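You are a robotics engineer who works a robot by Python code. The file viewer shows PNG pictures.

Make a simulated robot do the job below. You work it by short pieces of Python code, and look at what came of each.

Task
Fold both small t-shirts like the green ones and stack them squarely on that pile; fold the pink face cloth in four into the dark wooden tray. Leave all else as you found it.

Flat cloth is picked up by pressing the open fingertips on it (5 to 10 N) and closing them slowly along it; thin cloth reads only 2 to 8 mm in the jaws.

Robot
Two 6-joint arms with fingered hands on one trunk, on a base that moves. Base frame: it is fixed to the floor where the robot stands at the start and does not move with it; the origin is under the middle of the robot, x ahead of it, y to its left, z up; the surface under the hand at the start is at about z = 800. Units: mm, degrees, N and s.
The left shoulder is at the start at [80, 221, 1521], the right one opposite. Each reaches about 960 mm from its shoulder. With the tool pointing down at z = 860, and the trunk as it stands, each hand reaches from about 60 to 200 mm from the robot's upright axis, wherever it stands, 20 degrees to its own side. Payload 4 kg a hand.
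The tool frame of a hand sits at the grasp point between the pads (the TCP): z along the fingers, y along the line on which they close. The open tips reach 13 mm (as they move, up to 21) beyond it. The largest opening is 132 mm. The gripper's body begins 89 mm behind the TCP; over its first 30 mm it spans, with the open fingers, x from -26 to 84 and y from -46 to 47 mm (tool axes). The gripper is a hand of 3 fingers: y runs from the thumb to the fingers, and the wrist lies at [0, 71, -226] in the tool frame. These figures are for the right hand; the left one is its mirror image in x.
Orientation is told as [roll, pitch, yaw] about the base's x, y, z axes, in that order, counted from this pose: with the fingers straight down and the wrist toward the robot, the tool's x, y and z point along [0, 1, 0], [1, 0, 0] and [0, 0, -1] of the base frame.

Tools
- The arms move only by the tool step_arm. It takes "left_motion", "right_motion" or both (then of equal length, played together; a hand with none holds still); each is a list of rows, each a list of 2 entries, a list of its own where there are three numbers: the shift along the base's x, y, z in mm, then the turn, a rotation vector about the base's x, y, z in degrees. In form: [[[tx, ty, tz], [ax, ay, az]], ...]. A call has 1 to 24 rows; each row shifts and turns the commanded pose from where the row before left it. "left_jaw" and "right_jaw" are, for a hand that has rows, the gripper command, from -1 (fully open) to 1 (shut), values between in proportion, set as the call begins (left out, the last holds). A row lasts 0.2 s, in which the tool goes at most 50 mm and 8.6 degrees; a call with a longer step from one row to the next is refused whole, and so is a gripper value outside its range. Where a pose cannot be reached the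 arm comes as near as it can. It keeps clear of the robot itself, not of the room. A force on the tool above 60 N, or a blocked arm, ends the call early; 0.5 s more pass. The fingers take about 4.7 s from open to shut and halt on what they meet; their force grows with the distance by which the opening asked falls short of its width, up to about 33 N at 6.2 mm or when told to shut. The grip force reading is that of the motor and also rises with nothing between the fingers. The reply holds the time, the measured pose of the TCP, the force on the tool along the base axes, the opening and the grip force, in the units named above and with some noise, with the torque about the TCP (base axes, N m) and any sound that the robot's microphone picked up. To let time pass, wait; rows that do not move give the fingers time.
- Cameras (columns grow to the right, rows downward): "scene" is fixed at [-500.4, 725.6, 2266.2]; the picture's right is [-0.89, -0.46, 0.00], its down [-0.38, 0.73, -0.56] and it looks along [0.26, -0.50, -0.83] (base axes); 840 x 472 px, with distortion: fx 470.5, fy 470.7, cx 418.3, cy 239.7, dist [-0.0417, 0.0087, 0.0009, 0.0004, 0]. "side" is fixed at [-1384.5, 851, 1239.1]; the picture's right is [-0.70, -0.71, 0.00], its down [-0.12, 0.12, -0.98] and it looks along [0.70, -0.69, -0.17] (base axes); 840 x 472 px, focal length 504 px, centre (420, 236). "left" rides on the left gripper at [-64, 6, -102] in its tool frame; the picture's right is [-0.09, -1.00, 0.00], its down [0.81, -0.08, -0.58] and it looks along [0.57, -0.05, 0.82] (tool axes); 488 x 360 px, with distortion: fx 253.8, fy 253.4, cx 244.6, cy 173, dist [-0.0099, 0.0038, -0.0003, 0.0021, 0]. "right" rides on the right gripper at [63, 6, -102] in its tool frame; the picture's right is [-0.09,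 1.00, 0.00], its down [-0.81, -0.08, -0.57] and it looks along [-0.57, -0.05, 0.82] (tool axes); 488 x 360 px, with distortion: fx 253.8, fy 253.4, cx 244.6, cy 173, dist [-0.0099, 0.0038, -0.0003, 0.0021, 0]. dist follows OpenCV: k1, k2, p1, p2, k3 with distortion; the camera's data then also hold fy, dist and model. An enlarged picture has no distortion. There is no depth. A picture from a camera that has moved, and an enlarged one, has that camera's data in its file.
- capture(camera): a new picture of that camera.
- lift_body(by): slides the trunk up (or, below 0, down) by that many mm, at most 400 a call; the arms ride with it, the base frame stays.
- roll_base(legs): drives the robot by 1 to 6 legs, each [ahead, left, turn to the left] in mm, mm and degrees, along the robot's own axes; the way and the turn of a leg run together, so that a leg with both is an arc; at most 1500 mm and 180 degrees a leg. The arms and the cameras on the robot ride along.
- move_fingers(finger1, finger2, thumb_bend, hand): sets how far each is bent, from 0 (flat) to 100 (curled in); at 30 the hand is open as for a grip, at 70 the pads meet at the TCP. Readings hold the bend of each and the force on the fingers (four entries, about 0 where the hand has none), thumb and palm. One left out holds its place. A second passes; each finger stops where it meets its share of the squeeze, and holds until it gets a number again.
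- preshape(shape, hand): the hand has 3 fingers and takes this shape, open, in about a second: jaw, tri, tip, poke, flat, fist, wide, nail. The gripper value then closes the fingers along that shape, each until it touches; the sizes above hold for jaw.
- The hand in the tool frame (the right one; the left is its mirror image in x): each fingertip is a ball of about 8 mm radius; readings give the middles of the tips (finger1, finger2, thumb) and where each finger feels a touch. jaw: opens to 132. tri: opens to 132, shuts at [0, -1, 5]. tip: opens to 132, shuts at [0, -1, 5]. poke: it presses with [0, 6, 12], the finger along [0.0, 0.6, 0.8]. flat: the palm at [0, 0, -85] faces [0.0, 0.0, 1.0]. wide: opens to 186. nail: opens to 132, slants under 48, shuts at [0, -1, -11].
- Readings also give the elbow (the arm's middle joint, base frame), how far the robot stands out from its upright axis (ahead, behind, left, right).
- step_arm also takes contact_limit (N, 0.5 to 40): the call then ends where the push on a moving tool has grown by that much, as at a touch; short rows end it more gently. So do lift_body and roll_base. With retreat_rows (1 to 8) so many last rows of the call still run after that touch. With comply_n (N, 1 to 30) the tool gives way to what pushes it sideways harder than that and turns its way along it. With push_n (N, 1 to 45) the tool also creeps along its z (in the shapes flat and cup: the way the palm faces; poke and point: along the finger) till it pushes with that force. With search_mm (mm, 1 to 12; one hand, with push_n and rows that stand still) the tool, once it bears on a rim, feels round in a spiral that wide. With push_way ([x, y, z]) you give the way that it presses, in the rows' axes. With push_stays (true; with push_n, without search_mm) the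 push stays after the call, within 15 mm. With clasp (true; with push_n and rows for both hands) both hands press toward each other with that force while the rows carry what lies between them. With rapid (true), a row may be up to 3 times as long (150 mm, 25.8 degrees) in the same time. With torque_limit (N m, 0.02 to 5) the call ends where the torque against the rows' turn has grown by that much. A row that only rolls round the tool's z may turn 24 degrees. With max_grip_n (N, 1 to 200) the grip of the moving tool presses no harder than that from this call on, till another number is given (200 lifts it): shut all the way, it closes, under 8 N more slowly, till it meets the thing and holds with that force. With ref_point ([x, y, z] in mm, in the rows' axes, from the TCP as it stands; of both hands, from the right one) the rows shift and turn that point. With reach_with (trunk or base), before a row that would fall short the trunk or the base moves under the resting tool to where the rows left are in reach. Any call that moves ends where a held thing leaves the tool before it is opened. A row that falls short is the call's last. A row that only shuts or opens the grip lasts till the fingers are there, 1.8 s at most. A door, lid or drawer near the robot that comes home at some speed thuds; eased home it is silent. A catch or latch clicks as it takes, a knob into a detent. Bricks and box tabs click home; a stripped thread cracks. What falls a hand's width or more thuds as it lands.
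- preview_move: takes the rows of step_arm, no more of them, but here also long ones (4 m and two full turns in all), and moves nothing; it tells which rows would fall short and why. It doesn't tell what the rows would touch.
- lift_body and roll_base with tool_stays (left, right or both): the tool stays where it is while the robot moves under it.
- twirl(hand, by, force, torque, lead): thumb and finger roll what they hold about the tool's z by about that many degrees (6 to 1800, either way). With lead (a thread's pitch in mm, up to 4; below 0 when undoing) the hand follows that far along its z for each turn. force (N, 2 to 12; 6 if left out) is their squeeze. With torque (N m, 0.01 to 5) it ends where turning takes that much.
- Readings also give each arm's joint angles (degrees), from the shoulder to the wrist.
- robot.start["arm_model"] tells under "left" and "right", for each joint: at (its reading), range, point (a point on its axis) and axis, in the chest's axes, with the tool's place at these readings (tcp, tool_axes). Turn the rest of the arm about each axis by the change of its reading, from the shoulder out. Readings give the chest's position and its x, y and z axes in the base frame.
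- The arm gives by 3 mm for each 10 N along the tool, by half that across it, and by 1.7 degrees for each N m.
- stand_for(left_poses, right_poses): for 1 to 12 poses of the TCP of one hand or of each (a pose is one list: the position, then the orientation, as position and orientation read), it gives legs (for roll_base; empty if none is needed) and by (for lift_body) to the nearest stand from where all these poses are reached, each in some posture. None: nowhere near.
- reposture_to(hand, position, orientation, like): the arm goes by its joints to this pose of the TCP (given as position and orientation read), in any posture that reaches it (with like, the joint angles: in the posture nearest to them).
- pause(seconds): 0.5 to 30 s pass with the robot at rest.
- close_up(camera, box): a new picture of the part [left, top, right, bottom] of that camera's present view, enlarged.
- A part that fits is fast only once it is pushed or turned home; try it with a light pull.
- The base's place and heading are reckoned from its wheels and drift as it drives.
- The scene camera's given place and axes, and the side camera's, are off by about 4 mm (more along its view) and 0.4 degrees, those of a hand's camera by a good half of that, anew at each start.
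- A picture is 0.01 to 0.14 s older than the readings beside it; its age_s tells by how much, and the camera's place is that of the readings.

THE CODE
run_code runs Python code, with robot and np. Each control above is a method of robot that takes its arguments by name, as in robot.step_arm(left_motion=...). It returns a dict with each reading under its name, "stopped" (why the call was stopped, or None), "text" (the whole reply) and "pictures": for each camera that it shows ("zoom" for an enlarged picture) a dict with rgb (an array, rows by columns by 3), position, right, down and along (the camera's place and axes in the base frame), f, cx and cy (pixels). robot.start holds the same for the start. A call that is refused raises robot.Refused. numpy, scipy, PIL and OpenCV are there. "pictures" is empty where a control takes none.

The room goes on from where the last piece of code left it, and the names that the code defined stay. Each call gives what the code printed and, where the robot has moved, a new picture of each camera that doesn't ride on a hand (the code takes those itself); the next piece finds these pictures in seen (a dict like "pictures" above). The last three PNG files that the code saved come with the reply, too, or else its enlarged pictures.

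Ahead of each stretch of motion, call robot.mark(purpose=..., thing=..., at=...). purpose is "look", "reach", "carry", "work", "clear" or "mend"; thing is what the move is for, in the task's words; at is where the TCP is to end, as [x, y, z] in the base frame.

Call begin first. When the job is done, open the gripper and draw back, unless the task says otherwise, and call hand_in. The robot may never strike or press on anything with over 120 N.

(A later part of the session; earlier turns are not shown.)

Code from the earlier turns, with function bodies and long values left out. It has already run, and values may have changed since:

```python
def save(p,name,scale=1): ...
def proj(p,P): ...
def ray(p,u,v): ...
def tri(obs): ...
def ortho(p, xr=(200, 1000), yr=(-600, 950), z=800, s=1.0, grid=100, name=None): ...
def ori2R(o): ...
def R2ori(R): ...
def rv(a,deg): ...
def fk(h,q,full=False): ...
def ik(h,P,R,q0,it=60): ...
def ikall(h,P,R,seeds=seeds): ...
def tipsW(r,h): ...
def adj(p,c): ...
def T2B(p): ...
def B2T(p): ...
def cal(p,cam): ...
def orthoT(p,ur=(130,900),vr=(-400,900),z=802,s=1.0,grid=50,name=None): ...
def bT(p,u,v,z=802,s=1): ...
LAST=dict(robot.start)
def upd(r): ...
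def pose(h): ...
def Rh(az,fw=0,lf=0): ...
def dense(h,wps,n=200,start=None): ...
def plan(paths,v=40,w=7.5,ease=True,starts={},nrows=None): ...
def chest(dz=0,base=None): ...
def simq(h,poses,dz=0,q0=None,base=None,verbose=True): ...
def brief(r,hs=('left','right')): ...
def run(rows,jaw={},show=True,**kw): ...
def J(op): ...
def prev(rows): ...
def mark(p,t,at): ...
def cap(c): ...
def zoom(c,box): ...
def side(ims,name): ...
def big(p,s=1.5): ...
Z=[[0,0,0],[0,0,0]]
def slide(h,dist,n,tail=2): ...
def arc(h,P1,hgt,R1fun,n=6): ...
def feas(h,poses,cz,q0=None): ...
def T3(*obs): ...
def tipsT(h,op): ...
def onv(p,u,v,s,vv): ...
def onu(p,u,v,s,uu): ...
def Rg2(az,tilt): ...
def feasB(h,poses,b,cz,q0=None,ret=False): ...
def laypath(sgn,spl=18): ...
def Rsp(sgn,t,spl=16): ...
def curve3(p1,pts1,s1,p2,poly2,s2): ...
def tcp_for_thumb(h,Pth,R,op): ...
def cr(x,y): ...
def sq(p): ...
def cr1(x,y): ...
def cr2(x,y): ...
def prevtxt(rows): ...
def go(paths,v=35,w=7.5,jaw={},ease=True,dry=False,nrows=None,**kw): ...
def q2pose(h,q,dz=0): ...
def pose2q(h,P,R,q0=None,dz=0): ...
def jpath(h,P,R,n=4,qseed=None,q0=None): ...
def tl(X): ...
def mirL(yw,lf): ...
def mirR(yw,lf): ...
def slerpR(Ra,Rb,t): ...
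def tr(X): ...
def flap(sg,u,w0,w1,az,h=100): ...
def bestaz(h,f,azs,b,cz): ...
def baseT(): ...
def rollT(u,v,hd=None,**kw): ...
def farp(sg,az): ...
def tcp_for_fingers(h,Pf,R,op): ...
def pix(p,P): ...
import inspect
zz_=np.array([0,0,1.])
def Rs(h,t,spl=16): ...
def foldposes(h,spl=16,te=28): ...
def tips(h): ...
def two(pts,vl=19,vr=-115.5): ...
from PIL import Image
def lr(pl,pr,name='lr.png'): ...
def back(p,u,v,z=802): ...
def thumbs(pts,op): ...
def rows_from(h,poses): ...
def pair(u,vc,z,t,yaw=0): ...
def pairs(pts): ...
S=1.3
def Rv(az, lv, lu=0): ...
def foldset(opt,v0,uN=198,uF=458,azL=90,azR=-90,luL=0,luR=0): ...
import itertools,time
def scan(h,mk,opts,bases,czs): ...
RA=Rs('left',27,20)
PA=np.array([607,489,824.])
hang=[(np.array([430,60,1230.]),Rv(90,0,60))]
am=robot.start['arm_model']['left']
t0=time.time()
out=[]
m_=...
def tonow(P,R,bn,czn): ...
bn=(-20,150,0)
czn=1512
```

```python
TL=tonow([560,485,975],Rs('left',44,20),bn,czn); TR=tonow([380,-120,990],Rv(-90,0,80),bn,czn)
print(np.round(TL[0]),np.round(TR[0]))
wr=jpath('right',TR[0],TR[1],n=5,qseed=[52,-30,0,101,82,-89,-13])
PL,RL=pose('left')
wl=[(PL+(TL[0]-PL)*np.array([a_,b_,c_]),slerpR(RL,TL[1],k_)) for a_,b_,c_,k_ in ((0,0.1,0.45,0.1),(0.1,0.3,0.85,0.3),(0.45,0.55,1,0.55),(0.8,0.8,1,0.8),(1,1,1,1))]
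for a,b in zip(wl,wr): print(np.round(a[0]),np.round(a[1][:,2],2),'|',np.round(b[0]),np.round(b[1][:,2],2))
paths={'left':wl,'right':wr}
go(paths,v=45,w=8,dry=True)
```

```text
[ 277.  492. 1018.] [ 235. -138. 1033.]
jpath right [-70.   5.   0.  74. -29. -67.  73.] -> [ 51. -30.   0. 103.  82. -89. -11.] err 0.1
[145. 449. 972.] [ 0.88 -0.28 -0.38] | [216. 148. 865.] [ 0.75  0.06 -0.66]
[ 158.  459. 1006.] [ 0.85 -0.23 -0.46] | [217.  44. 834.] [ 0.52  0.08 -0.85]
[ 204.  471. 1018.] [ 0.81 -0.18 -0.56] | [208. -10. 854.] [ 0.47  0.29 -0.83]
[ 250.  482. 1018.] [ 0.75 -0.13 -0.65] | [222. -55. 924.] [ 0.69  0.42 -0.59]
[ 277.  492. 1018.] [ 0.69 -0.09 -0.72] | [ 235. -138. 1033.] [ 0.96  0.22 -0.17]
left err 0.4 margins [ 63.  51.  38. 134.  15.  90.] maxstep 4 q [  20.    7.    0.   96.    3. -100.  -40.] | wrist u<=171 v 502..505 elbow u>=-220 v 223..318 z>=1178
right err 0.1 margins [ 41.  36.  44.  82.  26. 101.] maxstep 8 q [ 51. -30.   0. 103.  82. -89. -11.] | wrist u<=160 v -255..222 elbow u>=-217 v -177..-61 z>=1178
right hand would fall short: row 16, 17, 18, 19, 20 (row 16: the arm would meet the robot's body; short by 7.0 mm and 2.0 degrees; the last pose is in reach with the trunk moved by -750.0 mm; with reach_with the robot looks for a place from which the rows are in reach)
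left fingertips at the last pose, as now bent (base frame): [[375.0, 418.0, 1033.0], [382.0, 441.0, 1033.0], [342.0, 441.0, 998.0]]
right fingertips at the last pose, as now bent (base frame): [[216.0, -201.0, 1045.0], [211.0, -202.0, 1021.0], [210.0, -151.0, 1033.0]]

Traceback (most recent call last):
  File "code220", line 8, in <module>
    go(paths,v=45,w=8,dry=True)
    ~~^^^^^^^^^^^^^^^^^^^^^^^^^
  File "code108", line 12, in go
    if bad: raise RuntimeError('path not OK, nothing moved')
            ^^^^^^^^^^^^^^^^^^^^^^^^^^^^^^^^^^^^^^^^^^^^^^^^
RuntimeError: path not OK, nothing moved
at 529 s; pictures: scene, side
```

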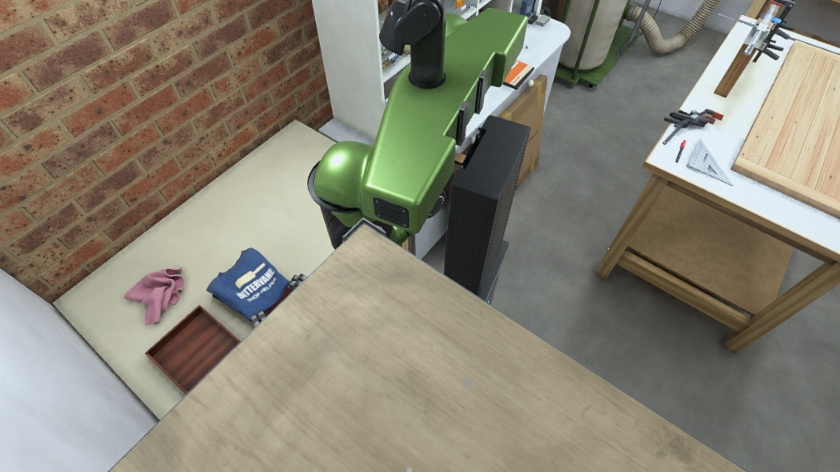

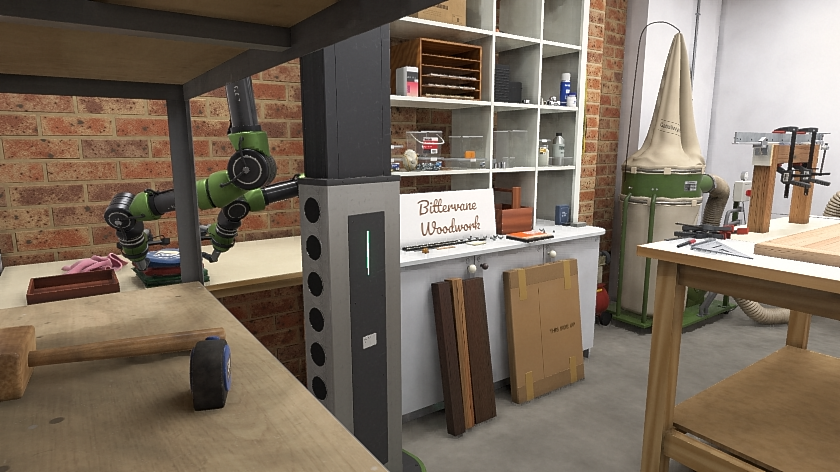

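```python
TR=tonow([440,-110,1000],rv(zz_,10)@Rv(-90,0,72),bn,czn)
wr=jpath('right',TR[0],TR[1],n=5,qseed=[40,-20,0,101,82,-70,-13])
wr=[(np.array([p[0]-du,p[1],max(p[2],zm)]),R) for (p,R),zm,du in zip(wr,(950,960,975,1000,1000),(45,20,0,0,0))]
for a,b in zip(wl,wr): print(np.round(a[0]),np.round(a[1][:,2],2),'|',np.round(b[0]),np.round(b[1][:,2],2))
paths={'left':wl,'right':wr}
go(paths,v=45,w=8,dry=True)
```

```text
jpath right [-70.   5.   0.  74. -29. -67.  73.] -> [ 39. -21.   0. 104.  76. -89.   5.] err 0.0
[145. 449. 972.] [ 0.88 -0.28 -0.38] | [174. 175. 950.] [ 0.77  0.07 -0.63]
[ 158.  459. 1006.] [ 0.85 -0.23 -0.46] | [222.  83. 960.] [ 0.57  0.07 -0.82]
[ 204.  471. 1018.] [ 0.81 -0.18 -0.56] | [253.  23. 975.] [ 0.5   0.25 -0.83]
[ 250.  482. 1018.] [ 0.75 -0.13 -0.65] | [ 274.  -32. 1000.] [ 0.63  0.41 -0.66]
[ 277.  492. 1018.] [ 0.69 -0.09 -0.72] | [ 291. -115. 1043.] [ 0.88  0.37 -0.31]
left err 0.4 margins [ 63.  51.  39. 134.  15.  91.] maxstep 4 q [  20.    7.    0.   96.    3. -100.  -40.] | wrist u<=171 v 502..505 elbow u>=-220 v 223..318 z>=1178
right err 0.0 margins [ 39.  45.  37.  88.  23. 101.] maxstep 9 q [ 39. -21.   0. 104.  76. -89.   5.] | wrist u<=194 v -263..221 elbow u>=-181 v -179..-105 z>=1178
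ok 17 rows
at 529 s; pictures: scene, side
```

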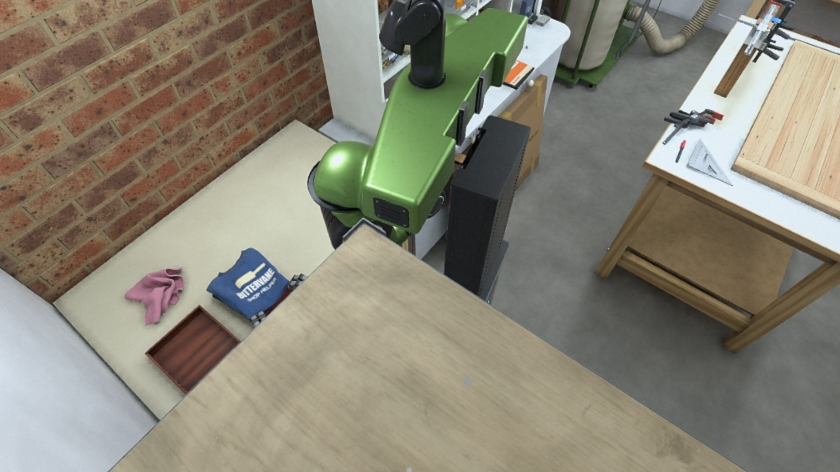

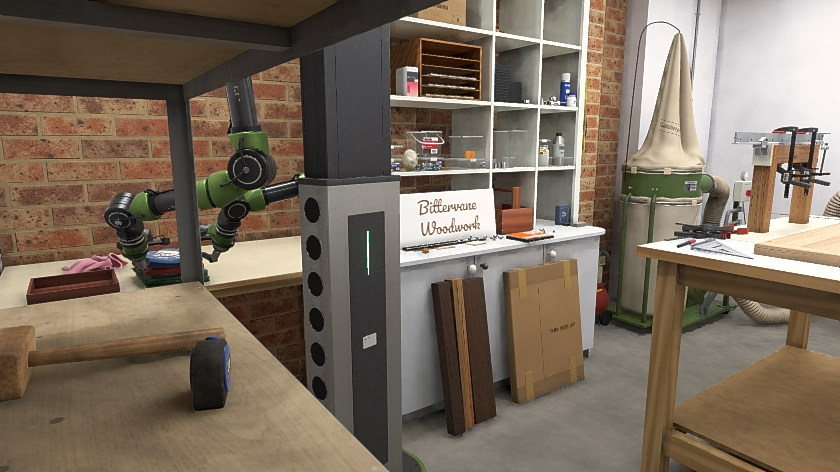

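```python
mark('reach','pink face cloth corner',[607,489,824])
r=go(paths,v=45,w=8,jaw={'left':J(26),'right':J(40)})
pst=cap('left')
r=rollT(-20,150,0)
r=robot.lift_body(by=-43); upd(r); brief(r)
pl=cap('left'); save(pl,'l.png',2); save(pst,'st.png',2)
zp=zoom('scene',[110,230,320,340]); save(zp,'zp.png')
```

```text
left err 0.4 margins [ 63.  51.  39. 134.  15.  91.] maxstep 4 q [  20.    7.    0.   96.    3. -100.  -40.] | wrist u<=171 v 502..505 elbow u>=-220 v 223..318 z>=1178
right err 0.0 margins [ 39.  45.  37.  88.  23. 101.] maxstep 9 q [ 39. -21.   0. 104.  76. -89.   5.] | wrist u<=194 v -263..221 elbow u>=-181 v -179..-105 z>=1178
t 532.8 stopped: None
  left [ 276.3  490.9 1018.4] az -7 zdir [ 0.69 -0.08 -0.72] F [-1.2  0.3 -1.1] open 25.1 grip 0.0 ff [0.0, 0.1, 0.0, 0.0, 0.0, 0.1]
  right [ 291.4 -115.2 1043.6] az -68 zdir [ 0.88  0.36 -0.31] F [-0.  -0.3 -0.3] open 39.4 grip 0.0 ff [0.0, 0.0, 0.0, 0.0, 0.1, 0.1]
t 535.5 stopped: None
  left [ 559.2  477.4 1019. ] az -20 zdir [ 0.65 -0.24 -0.72] F [-0.5  0.4 -1.1] open 25.1 grip 0.0 ff [0.0, 0.1, 0.0, 0.0, 0.0, 0.1]
  right [ 436.6 -116.9 1044. ] az -81 zdir [ 0.94  0.15 -0.31] F [ 0.3 -0.2 -0.2] open 39.4 grip 0.1 ff [0.0, 0.0, 0.1, 0.1, 0.1, 0.0]
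base [-18.3 147.5  -0.5] chest z 1555.3
t 536.7 stopped: None
  left [559.6 477.3 976.1] az -20 zdir [ 0.65 -0.24 -0.72] F [-0.6 -0.  -0.9] open 25.1 grip 0.1 ff [0.0, 0.1, 0.0, 0.0, 0.0, 0.0]
  right [ 437.2 -116.3 1000.7] az -81 zdir [ 0.94  0.15 -0.31] F [ 0.2 -0.8 -0.1] open 39.4 grip 0.1 ff [0.0, 0.1, 0.0, 0.0, 0.0, 0.1]
at 537 s; pictures: scene, side, l.png, st.png, zp.png
```

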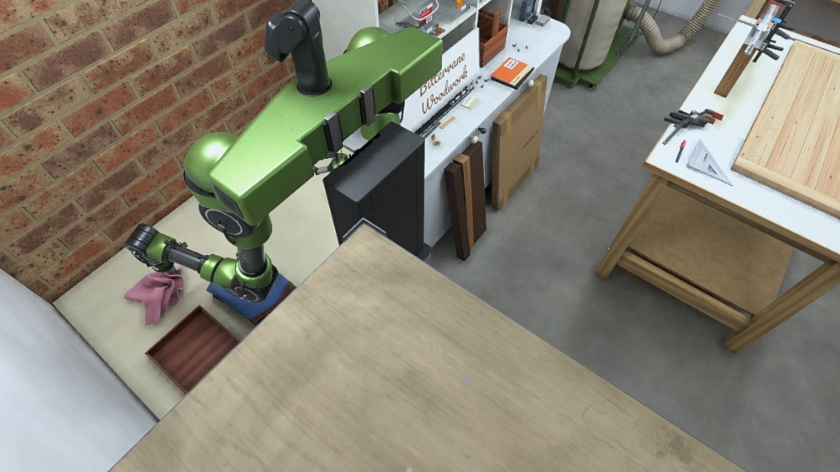

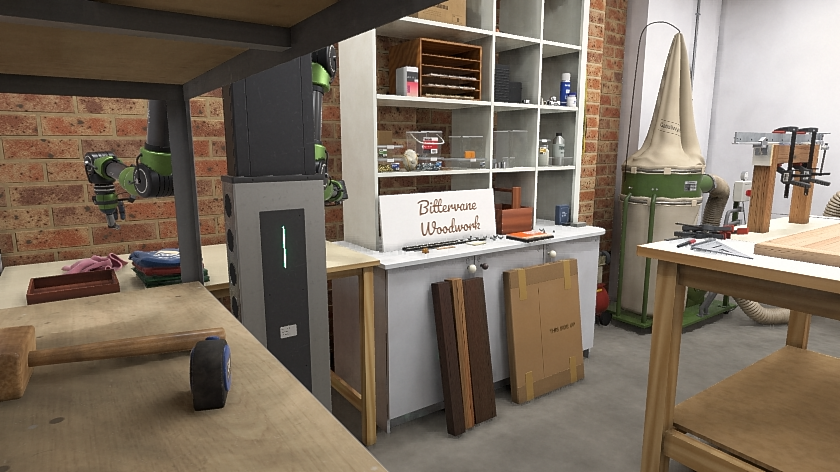

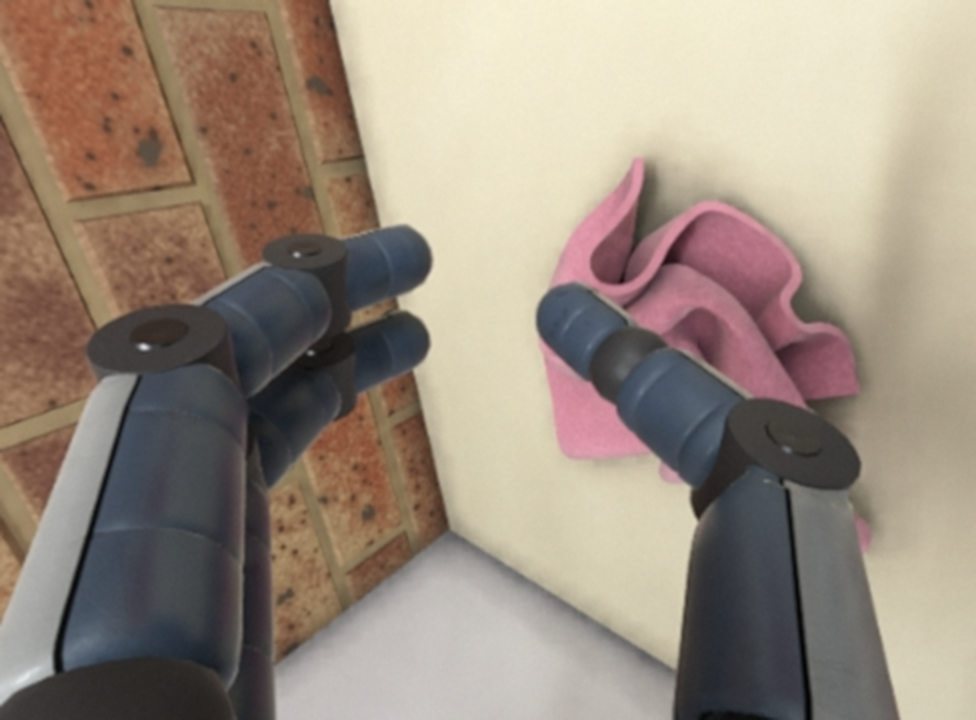

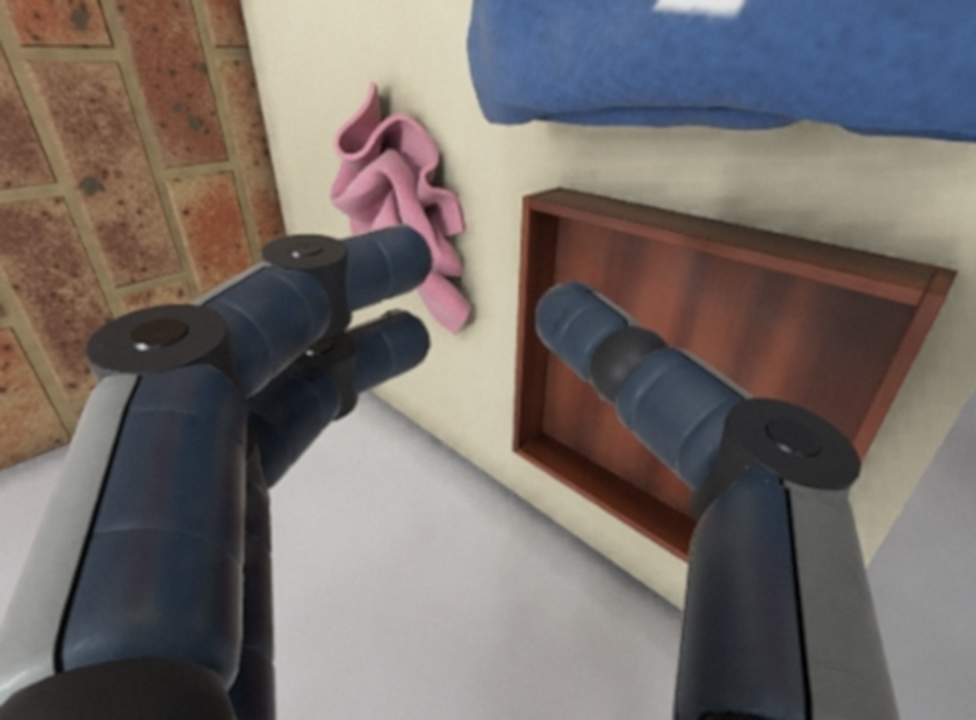

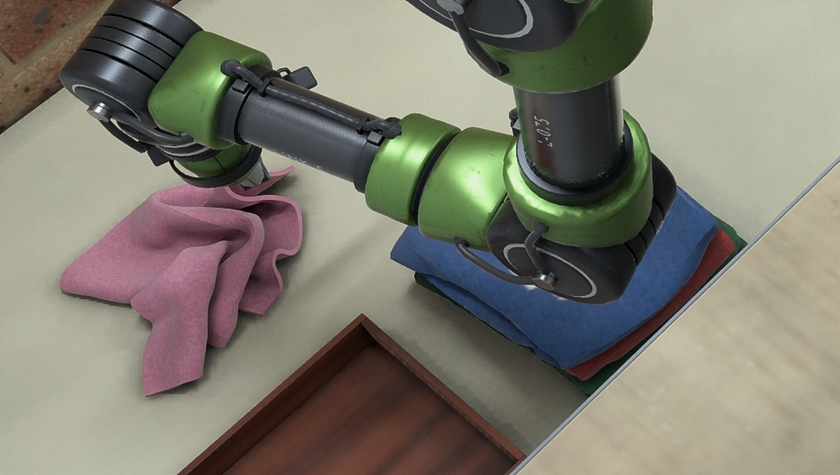

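```python
print('A',bT(pl,640,158,817,2), 'B',bT(pl,858,394,805,2),' loop',bT(pl,605,298,857,2))
for nm,P_ in (('A',[604,461.5,817]),('e1',[604,480.6,829.6]),('e1b',[614.4,495.8,844.7]),('e2',[613.7,472.4,804.9])): print(nm,np.array(pix(pl,np.array(P_)))*2)
zl=zoom('left',[260,60,400,170]); save(zl,'l.png',2)
```

```text
A [607.7 456.8 817. ] B [513.7 569.1 805. ]  loop [607.2 515.1 857. ]
A [646.97944082 166.82629556   2.        ]
e1 [635.92034812 212.13178464   2.        ]
e1b [602.45577727 250.76577461   2.        ]
e2 [642.39686174 187.29620455   2.        ]
at 537 s; pictures: l.png
```

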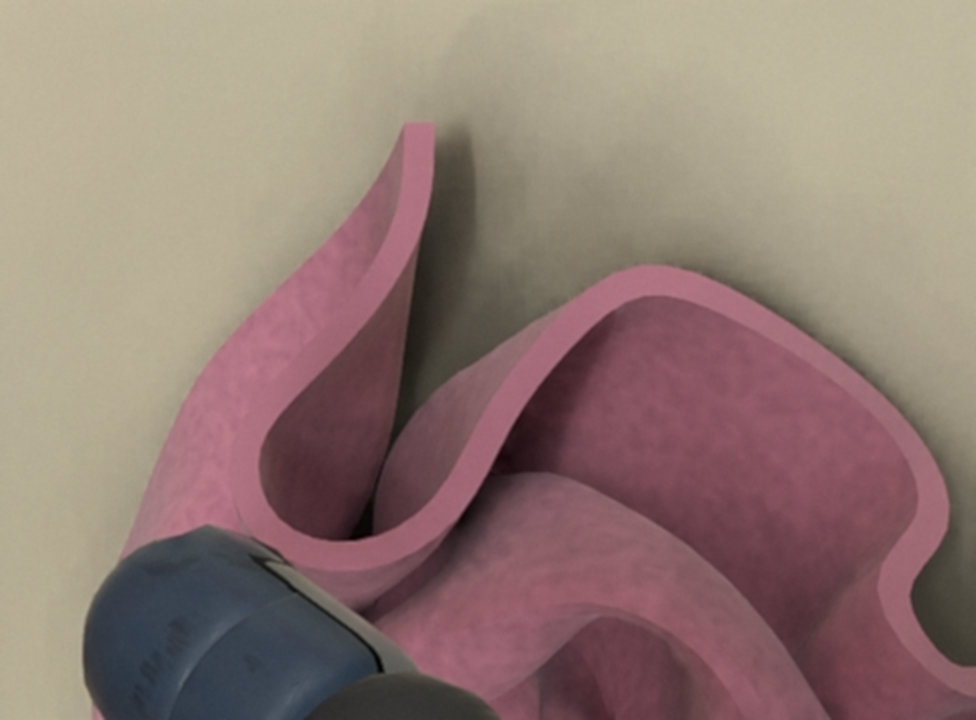

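```python
RA=Rs('left',28,20); PA=np.array([610,477,822.])
paths={'left':[(np.array([585,482,905.]),Rs('left',34,20)),(PA-28*RA[:,2],RA)]}
r=go(paths,v=28)
pl=cap('left'); 
import cv2
def draw(p,pts,s=2,name='l.png'):
    im=cv2.resize(np.ascontiguousarray(p['rgb']),None,fx=s,fy=s,interpolation=cv2.INTER_CUBIC)
    for P_,c_ in pts:
        x_,y_=pix(p,np.array(P_,float))[:2]; cv2.circle(im,(int((x_+.5)*s),int((y_+.5)*s)),5,c_,-1)
    Image.fromarray(im).save(name)
tt=tipsT('left',25)
draw(pl,[(PA,(255,255,0))]+[(PA+RA@k,(0,255,0)) for k in tt]+[([607.7,456.8,817],(255,0,0))])
```

```text
left err 0.0 margins [ 87.  75.  53. 157.  15. 133.] maxstep 9 q [ 15.  24.   0.  55.  -7. -88. -34.] | wrist u<=556 v 496..512 elbow u>=148 v 399..414 z>=1147
t 538.5 stopped: None
  left [597.6 482.  845.4] az -20 zdir [ 0.44 -0.17 -0.88] F [-0.1  0.3  0.1] open 25.1 grip 0.0 ff [0.1, 0.1, 0.0, 0.0, 0.0, 0.0]
at 538 s; pictures: scene, side, l.png
```

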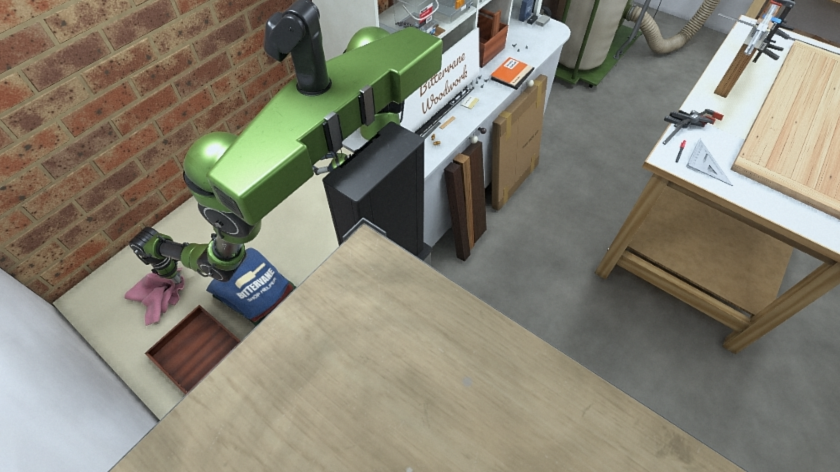

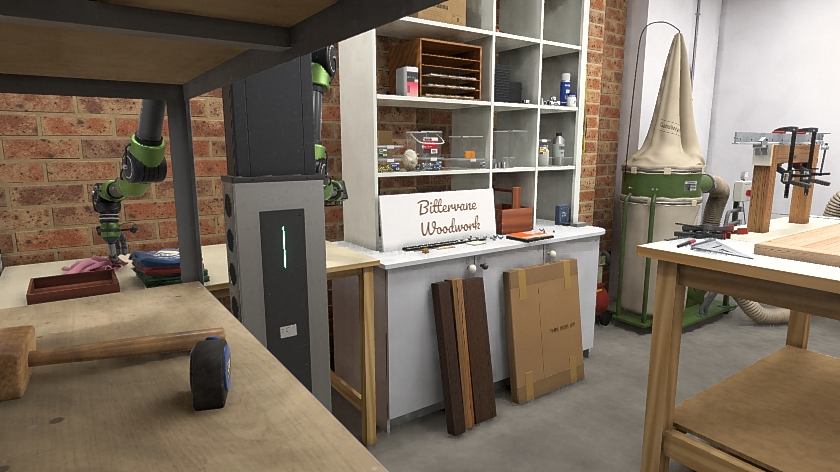

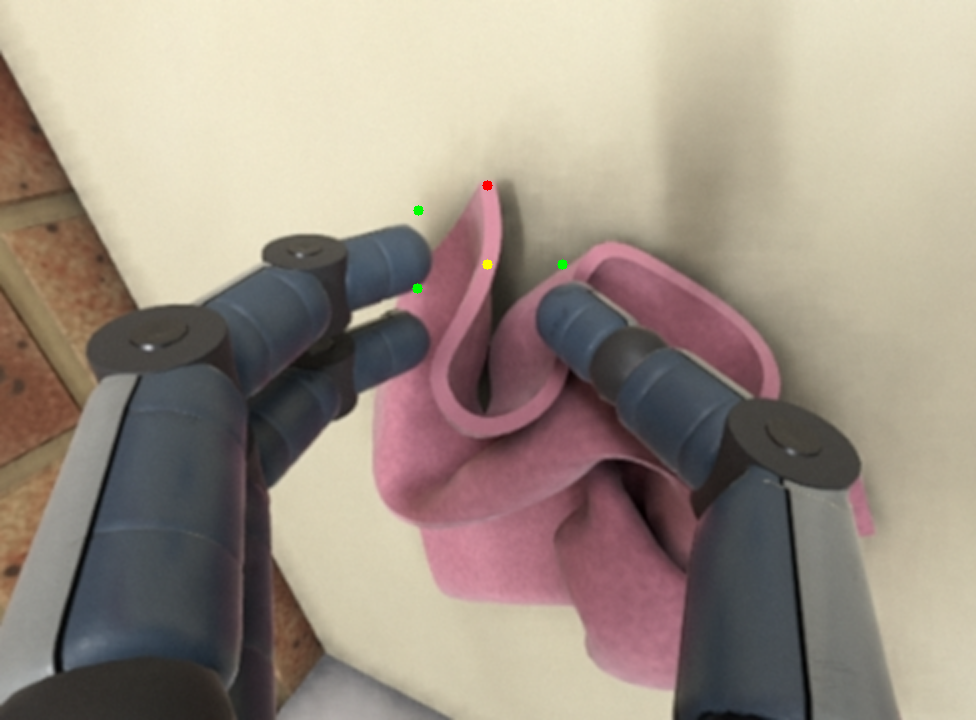

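```python
r=go({'left':[(np.array([606,478,838.]),RA),(np.array([610.5,477,821.5]),RA)]},v=10,jaw={'left':J(18)})
pl0=cap('left')
r=run({'left':[Z]},jaw={'left':1})
print(tips('left').tolist(), LAST['left_fingertips'])
pl=cap('left'); lr(pl0,pl)
```

```text
left err 0.5 margins [ 92.  90.  40. 157.  28. 138.] maxstep 5 q [ 14.  29.   0.  42.  -7. -81. -32.] | wrist u<=569 v 491..495 elbow u>=244 v 415..418 z>=1186
t 539.7 stopped: None
  left [610.9 476.9 823.2] az -20 zdir [ 0.44 -0.15 -0.89] F [-0.6 -0.1  2.3] open 17.8 grip 0.2 ff [0.1, 0.0, 0.1, 0.0, 0.1, 0.0]
t 541.4 stopped: None
  left [611.1 476.7 822.2] az -20 zdir [ 0.44 -0.15 -0.89] F [-0.4  0.2  0.9] open 0.0 grip 32.9 ff [0.0, 0.0, 0.0, 0.0, 0.0, 0.0]
[[611.4, 463.8, 818.7], [621.0, 485.6, 819.3], [606.6, 478.4, 815.5]] [[-12.0, 2.5, 5.2], [11.7, 4.2, 5.5], [0.1, -7.4, 3.7]]
at 541 s; pictures: scene, side, lr.png
```

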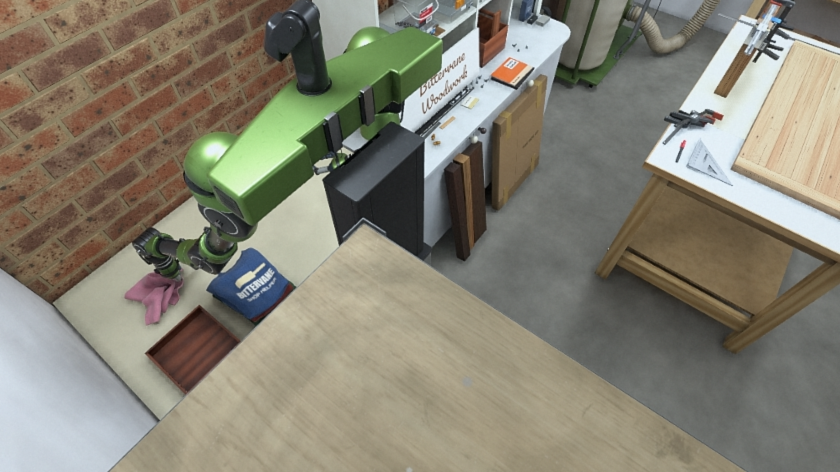

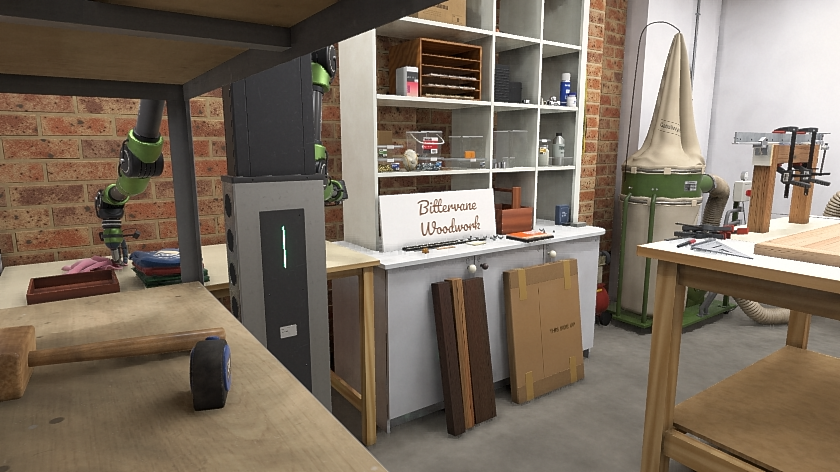

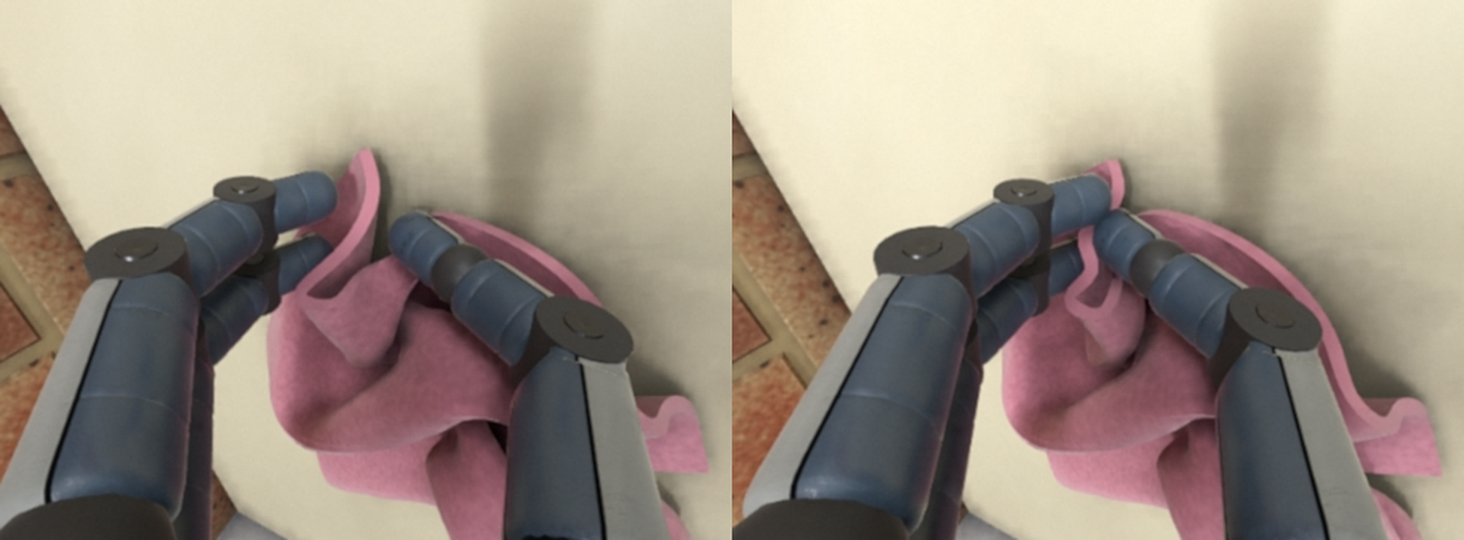

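```python
mark('work','pink face cloth, hang it out',[560,380,1240])
RH=Rv(90,0,55)
PL,RL=pose('left')
pts=[((606,478,880),0.02),((598,478,990),0.25),((590,460,1120),0.65),((580,420,1245),1.0)]
Rm=rv(zz_,20)@Rh(0,50,0)
def ori(k): return slerpR(RL,Rm,k/0.4) if k<0.4 else slerpR(Rm,RH,(k-0.4)/0.6)
paths={'left':[(np.array(p,float),ori(k)) for p,k in pts]}
go(paths,v=28,dry=True)
```

```text
left err 0.3 margins [ 86.  75.  19. 109.   5.  96.] maxstep 9 q [ 20.   9.   0. 128.  55. -94.  76.] | wrist u<=568 v 463..496 elbow u>=151 v 391..415 z>=1148
ok 20 rows
at 541 s; pictures: scene, side
```

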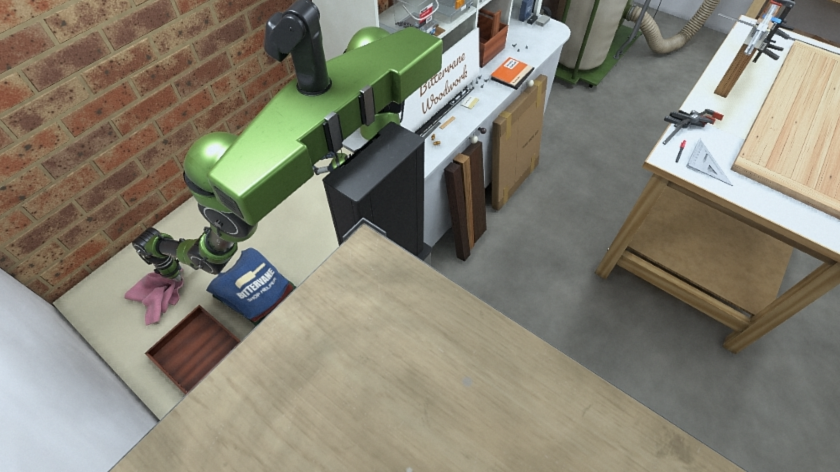

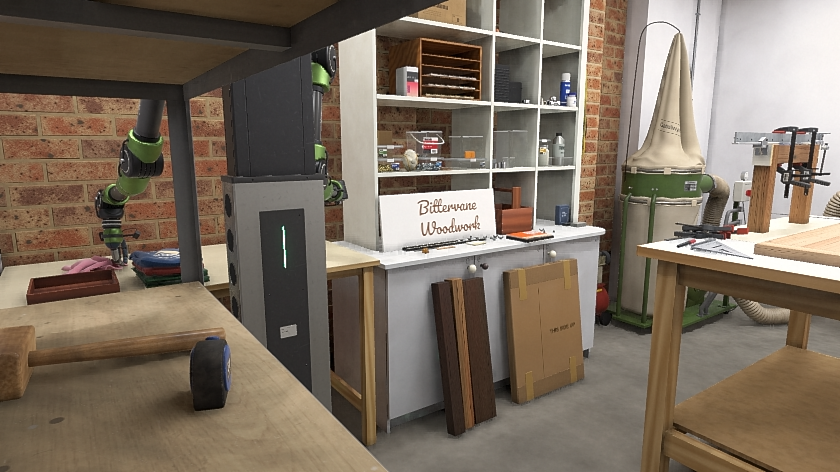

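```python
Rm=rv(zz_,20)@Rh(0,58,0); RH=Rv(90,0,62)
pts=[((610,478,880),0.06),((616,478,990),0.28),((622,460,1120),0.65),((620,420,1245),1.0)]
paths={'left':[(np.array(p,float),ori(k)) for p,k in pts]}
r=go(paths,v=28)
pl=cap('left'); save(pl,'l.png',2)
zd=zoom('side',[60,130,200,290]); save(zd,'zd.png',1.3)
zp=zoom('scene',[90,170,260,330]); save(zp,'zp.png',1.3)
```

```text
left err 0.5 margins [ 88.  76.  25. 108.  15. 104.] maxstep 11 q [ 19.  10.   0. 122.  56. -85.  68.] | wrist u<=565 v 456..494 elbow u>=156 v 388..414 z>=1149
t 545.8 stopped: None
  left [ 619.8  420.1 1245.2] az 90 zdir [ 0.88  0.   -0.47] F [-3.2  0.4 -3.5] open 0.0 grip 32.8 ff [0.0, 0.0, 0.0, 0.0, 0.0, 0.1]
at 547 s; pictures: scene, side, l.png, zd.png, zp.png
```

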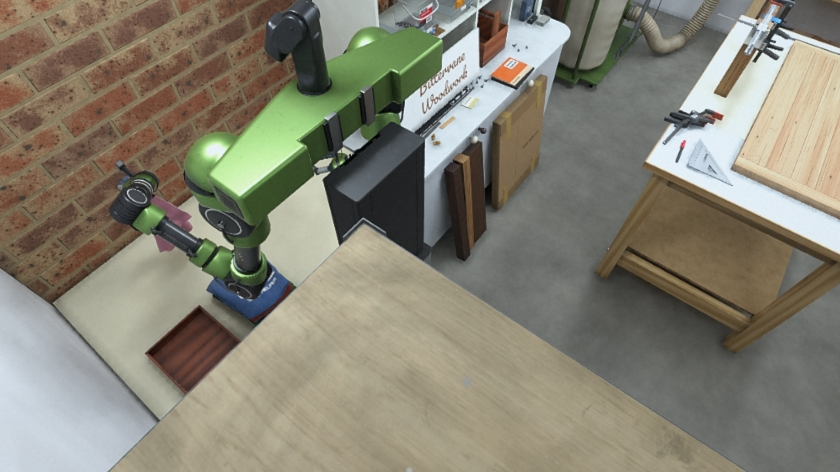

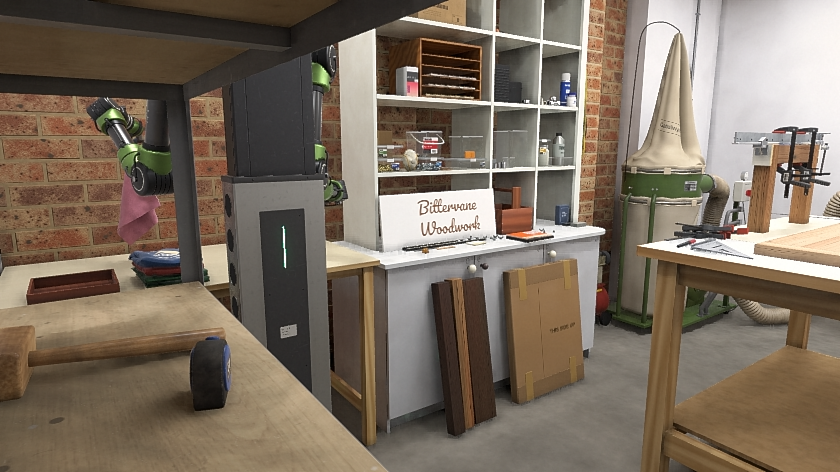

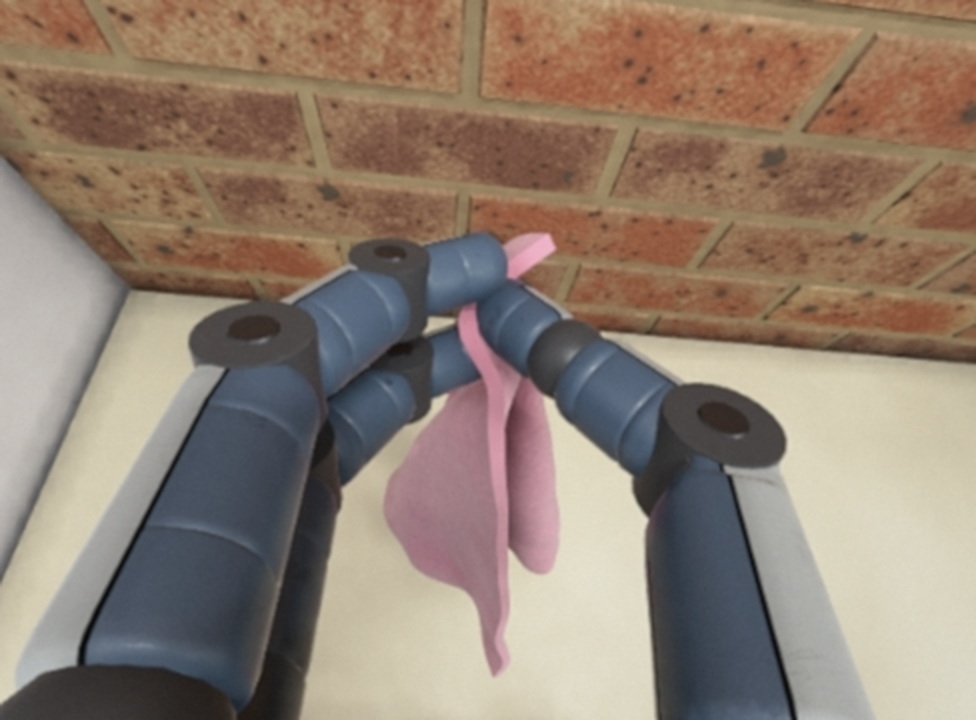

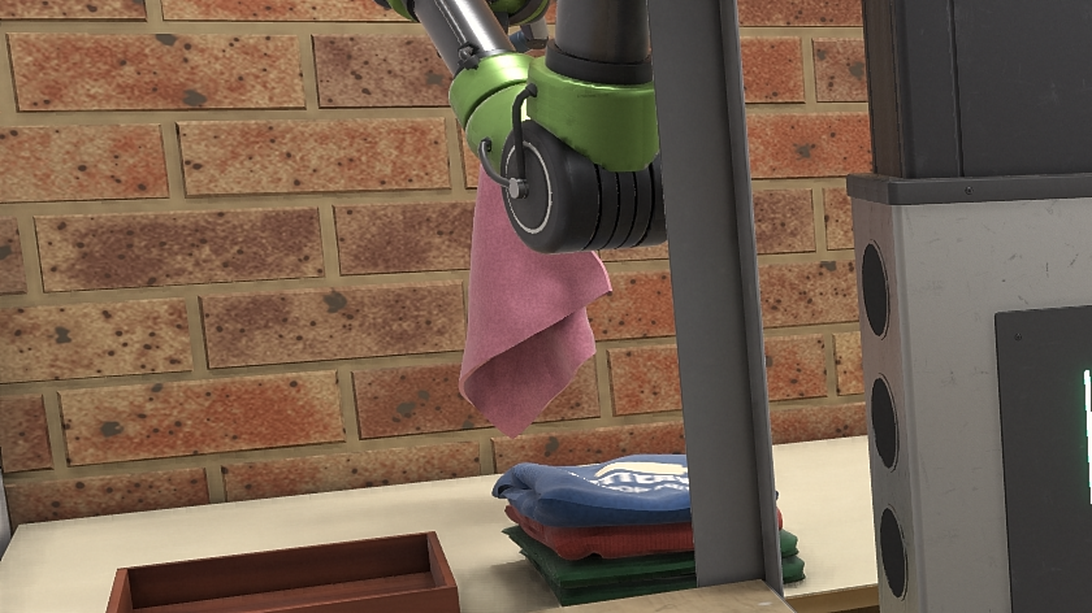

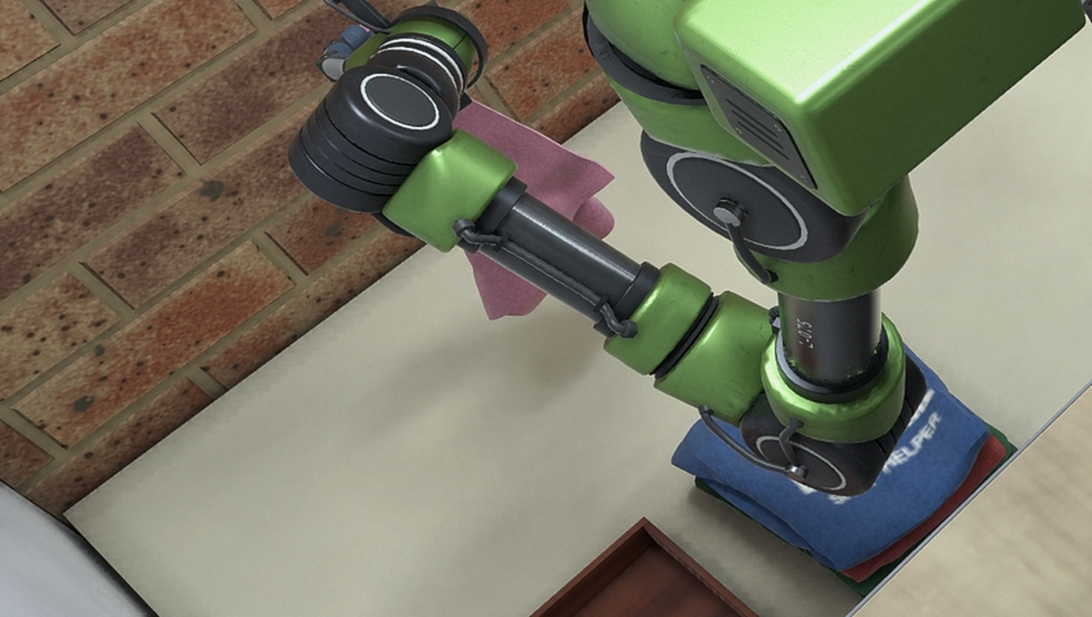

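```python
Bp=T3((zd,611,291,S),(zp,614,178,S),(pl,497,675,2)); print('B',Bp)
print('B side+scene',T3((zd,611,291,S),(zp,614,178,S)))
print('edge AB',T3((zd,597,253,S),(zp,596,162,S),(pl,507,655,2)))
curve3(zp,[(614,178),(600,190),(585,200),(574,212)],S,zd,[(611,291),(585,305),(560,320),(520,343),(490,362)],S)
print('C',onu(zd,513,437,S,620))
print('A',pose('left')[0], 'dist',np.linalg.norm(Bp[0]-pose('left')[0]))
```

```text
B (array([ 534.2,  365.1, 1039.6]), [[-14.4, -9.9], [-0.4, 22.6], [29.5, -8.0]])
B side+scene (array([ 577.2,  343.2, 1022. ]), [[1.7, -0.2], [-1.6, 1.2]])
edge AB (array([ 541.8,  368.7, 1069.8]), [[-10.1, -5.5], [-4.6, 17.2], [26.9, -4.0]])
(614, 178) -> [ 577.2  343.2 1022. ] [611. 291.] err 4.7
(600, 190) -> [ 582.4  355.9 1015.3] [598. 298.] err 1.1
(585, 200) -> [ 591.4  368.9 1007.2] [583. 306.] err 0.5
(574, 212) -> [595.6 381.5 999.1] [568. 315.] err 0.7
C [620.  437.3 880.8]
A [ 619.76543045  420.103453   1245.2       ] dist 229.38653563268903
at 547 s; pictures: none, as the robot has not moved
```

```python
print('fixed corner in left cam',np.array(pix(pl,np.array([581,338,1022.])))[:2]*2)
o_=B2T(np.array(pl['position'],float)); d_=B2T(ray(pl,497/2,675/2)); print(o_,d_)
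for t_ in (260,290,320,350):
    P_=o_+d_*t_; print(np.round(P_),round(np.linalg.norm(P_-pose('left')[0])),np.round(np.array(pix(zd,P_))[:2]*S),np.round(np.array(pix(zp,P_))[:2]*S))
print(pl.get('age_s'))
pl2=cap('left'); zd2=zoom('side',[60,130,200,290]); zp2=zoom('scene',[90,170,260,330])
save(pl2,'l.png',2); save(zd2,'zd.png',1.3); save(zp2,'zp.png',1.3)
```

```text
fixed corner in left cam [593.27751703 567.43042233]
[ 559.81040735  426.69247454 1349.2       ] [-0.1094236  -0.09819184 -0.98913338]
[ 531.  401. 1092.] 178 [544. 224.] [554. 199.]
[ 528.  398. 1062.] 206 [551. 256.] [574. 220.]
[ 525.  395. 1033.] 234 [558. 288.] [594. 240.]
[ 522.  392. 1003.] 263 [565. 320.] [613. 259.]
0.106
at 549 s; pictures: l.png, zd.png, zp.png
```

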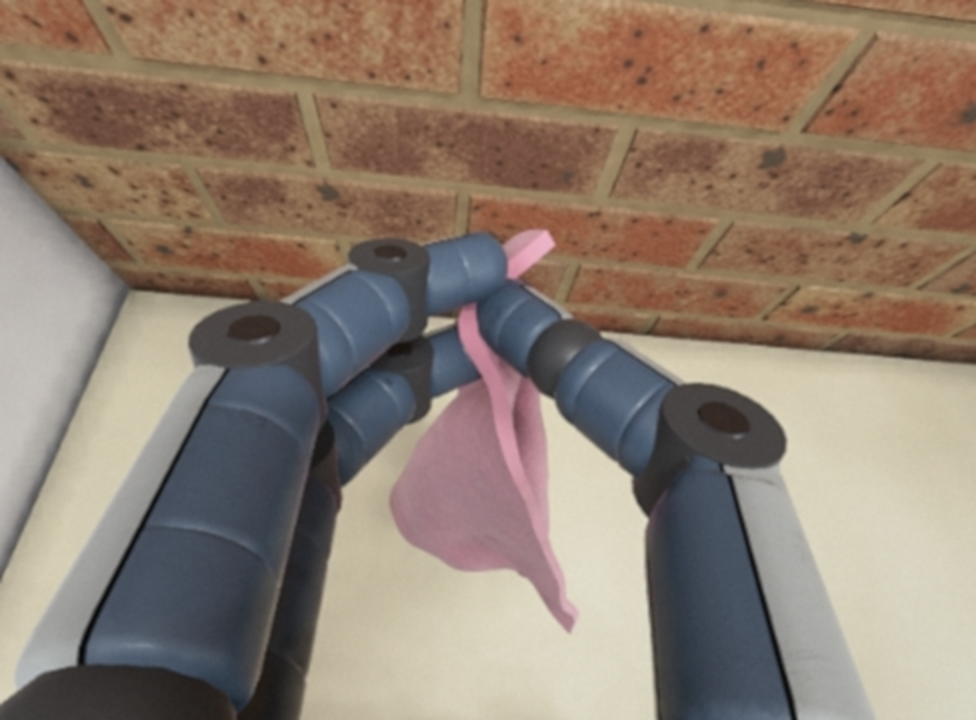

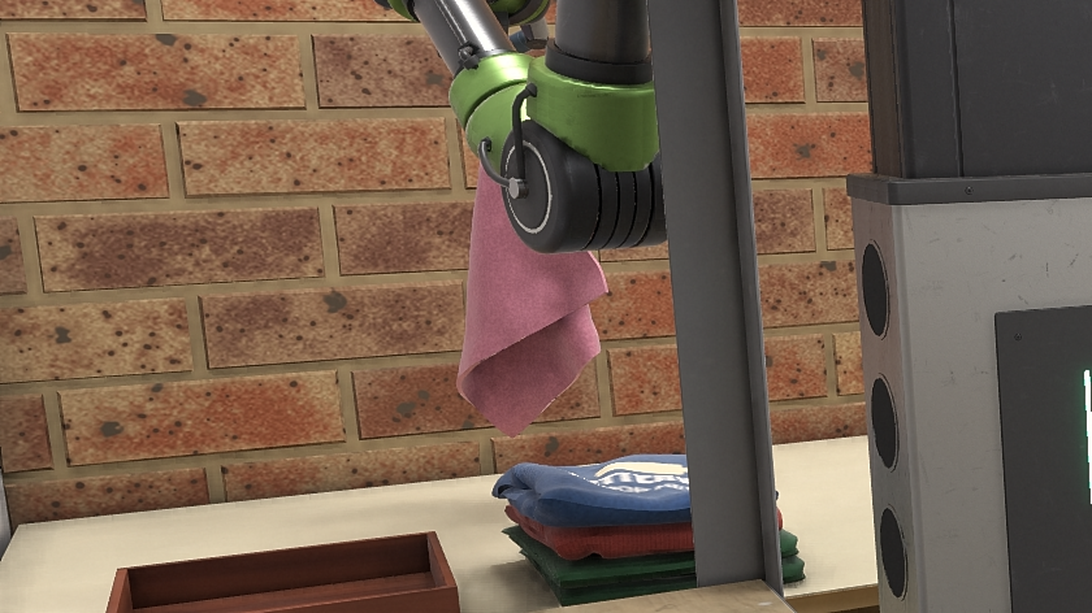

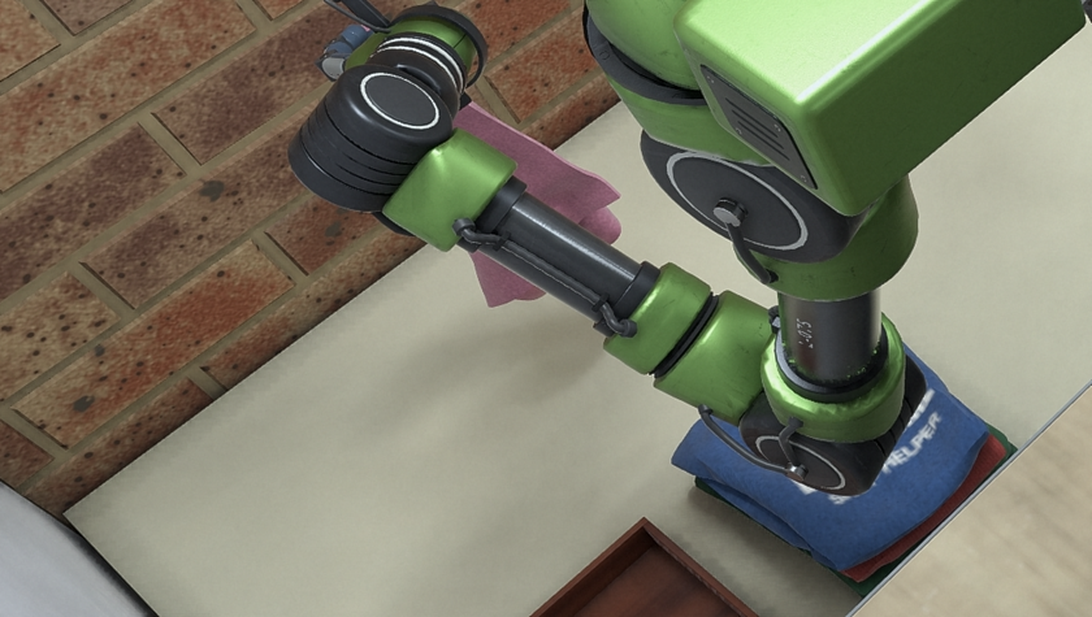

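```python
print(T3((zd2,608,291,S),(zp2,620,194,S),(pl2,571,631,2)))
pl3=cap('left'); zd3=zoom('side',[60,130,200,290]); zp3=zoom('scene',[90,170,260,330])
def mask(p):
    a=p['rgb'].astype(int); return (a[...,0]-a[...,1]>25)&(a[...,2]-a[...,1]>0)&(a[...,0]>90)
print([ (mask(a)^mask(b)).sum() for a,b in ((pl2,pl3),(zd2,zd3),(zp2,zp3))], [ (mask(a)^mask(b)).sum() for a,b in ((pl2,pl),(zd2,zd),(zp2,zp))])
zl=zoom('left',[180,150,340,340]); save(zl,'l.png',2); save(zd3,'zd.png',1.3); save(zp3,'zp.png',1.3)
```

```text
(array([ 549.4,  351.8, 1026.8]), [[-0.8, -1.5], [0.9, 2.9], [1.7, -1.8]])
[np.int64(1104), np.int64(1218), np.int64(524)] [np.int64(2021), np.int64(1324), np.int64(1783)]
at 552 s; pictures: l.png, zd.png, zp.png
```

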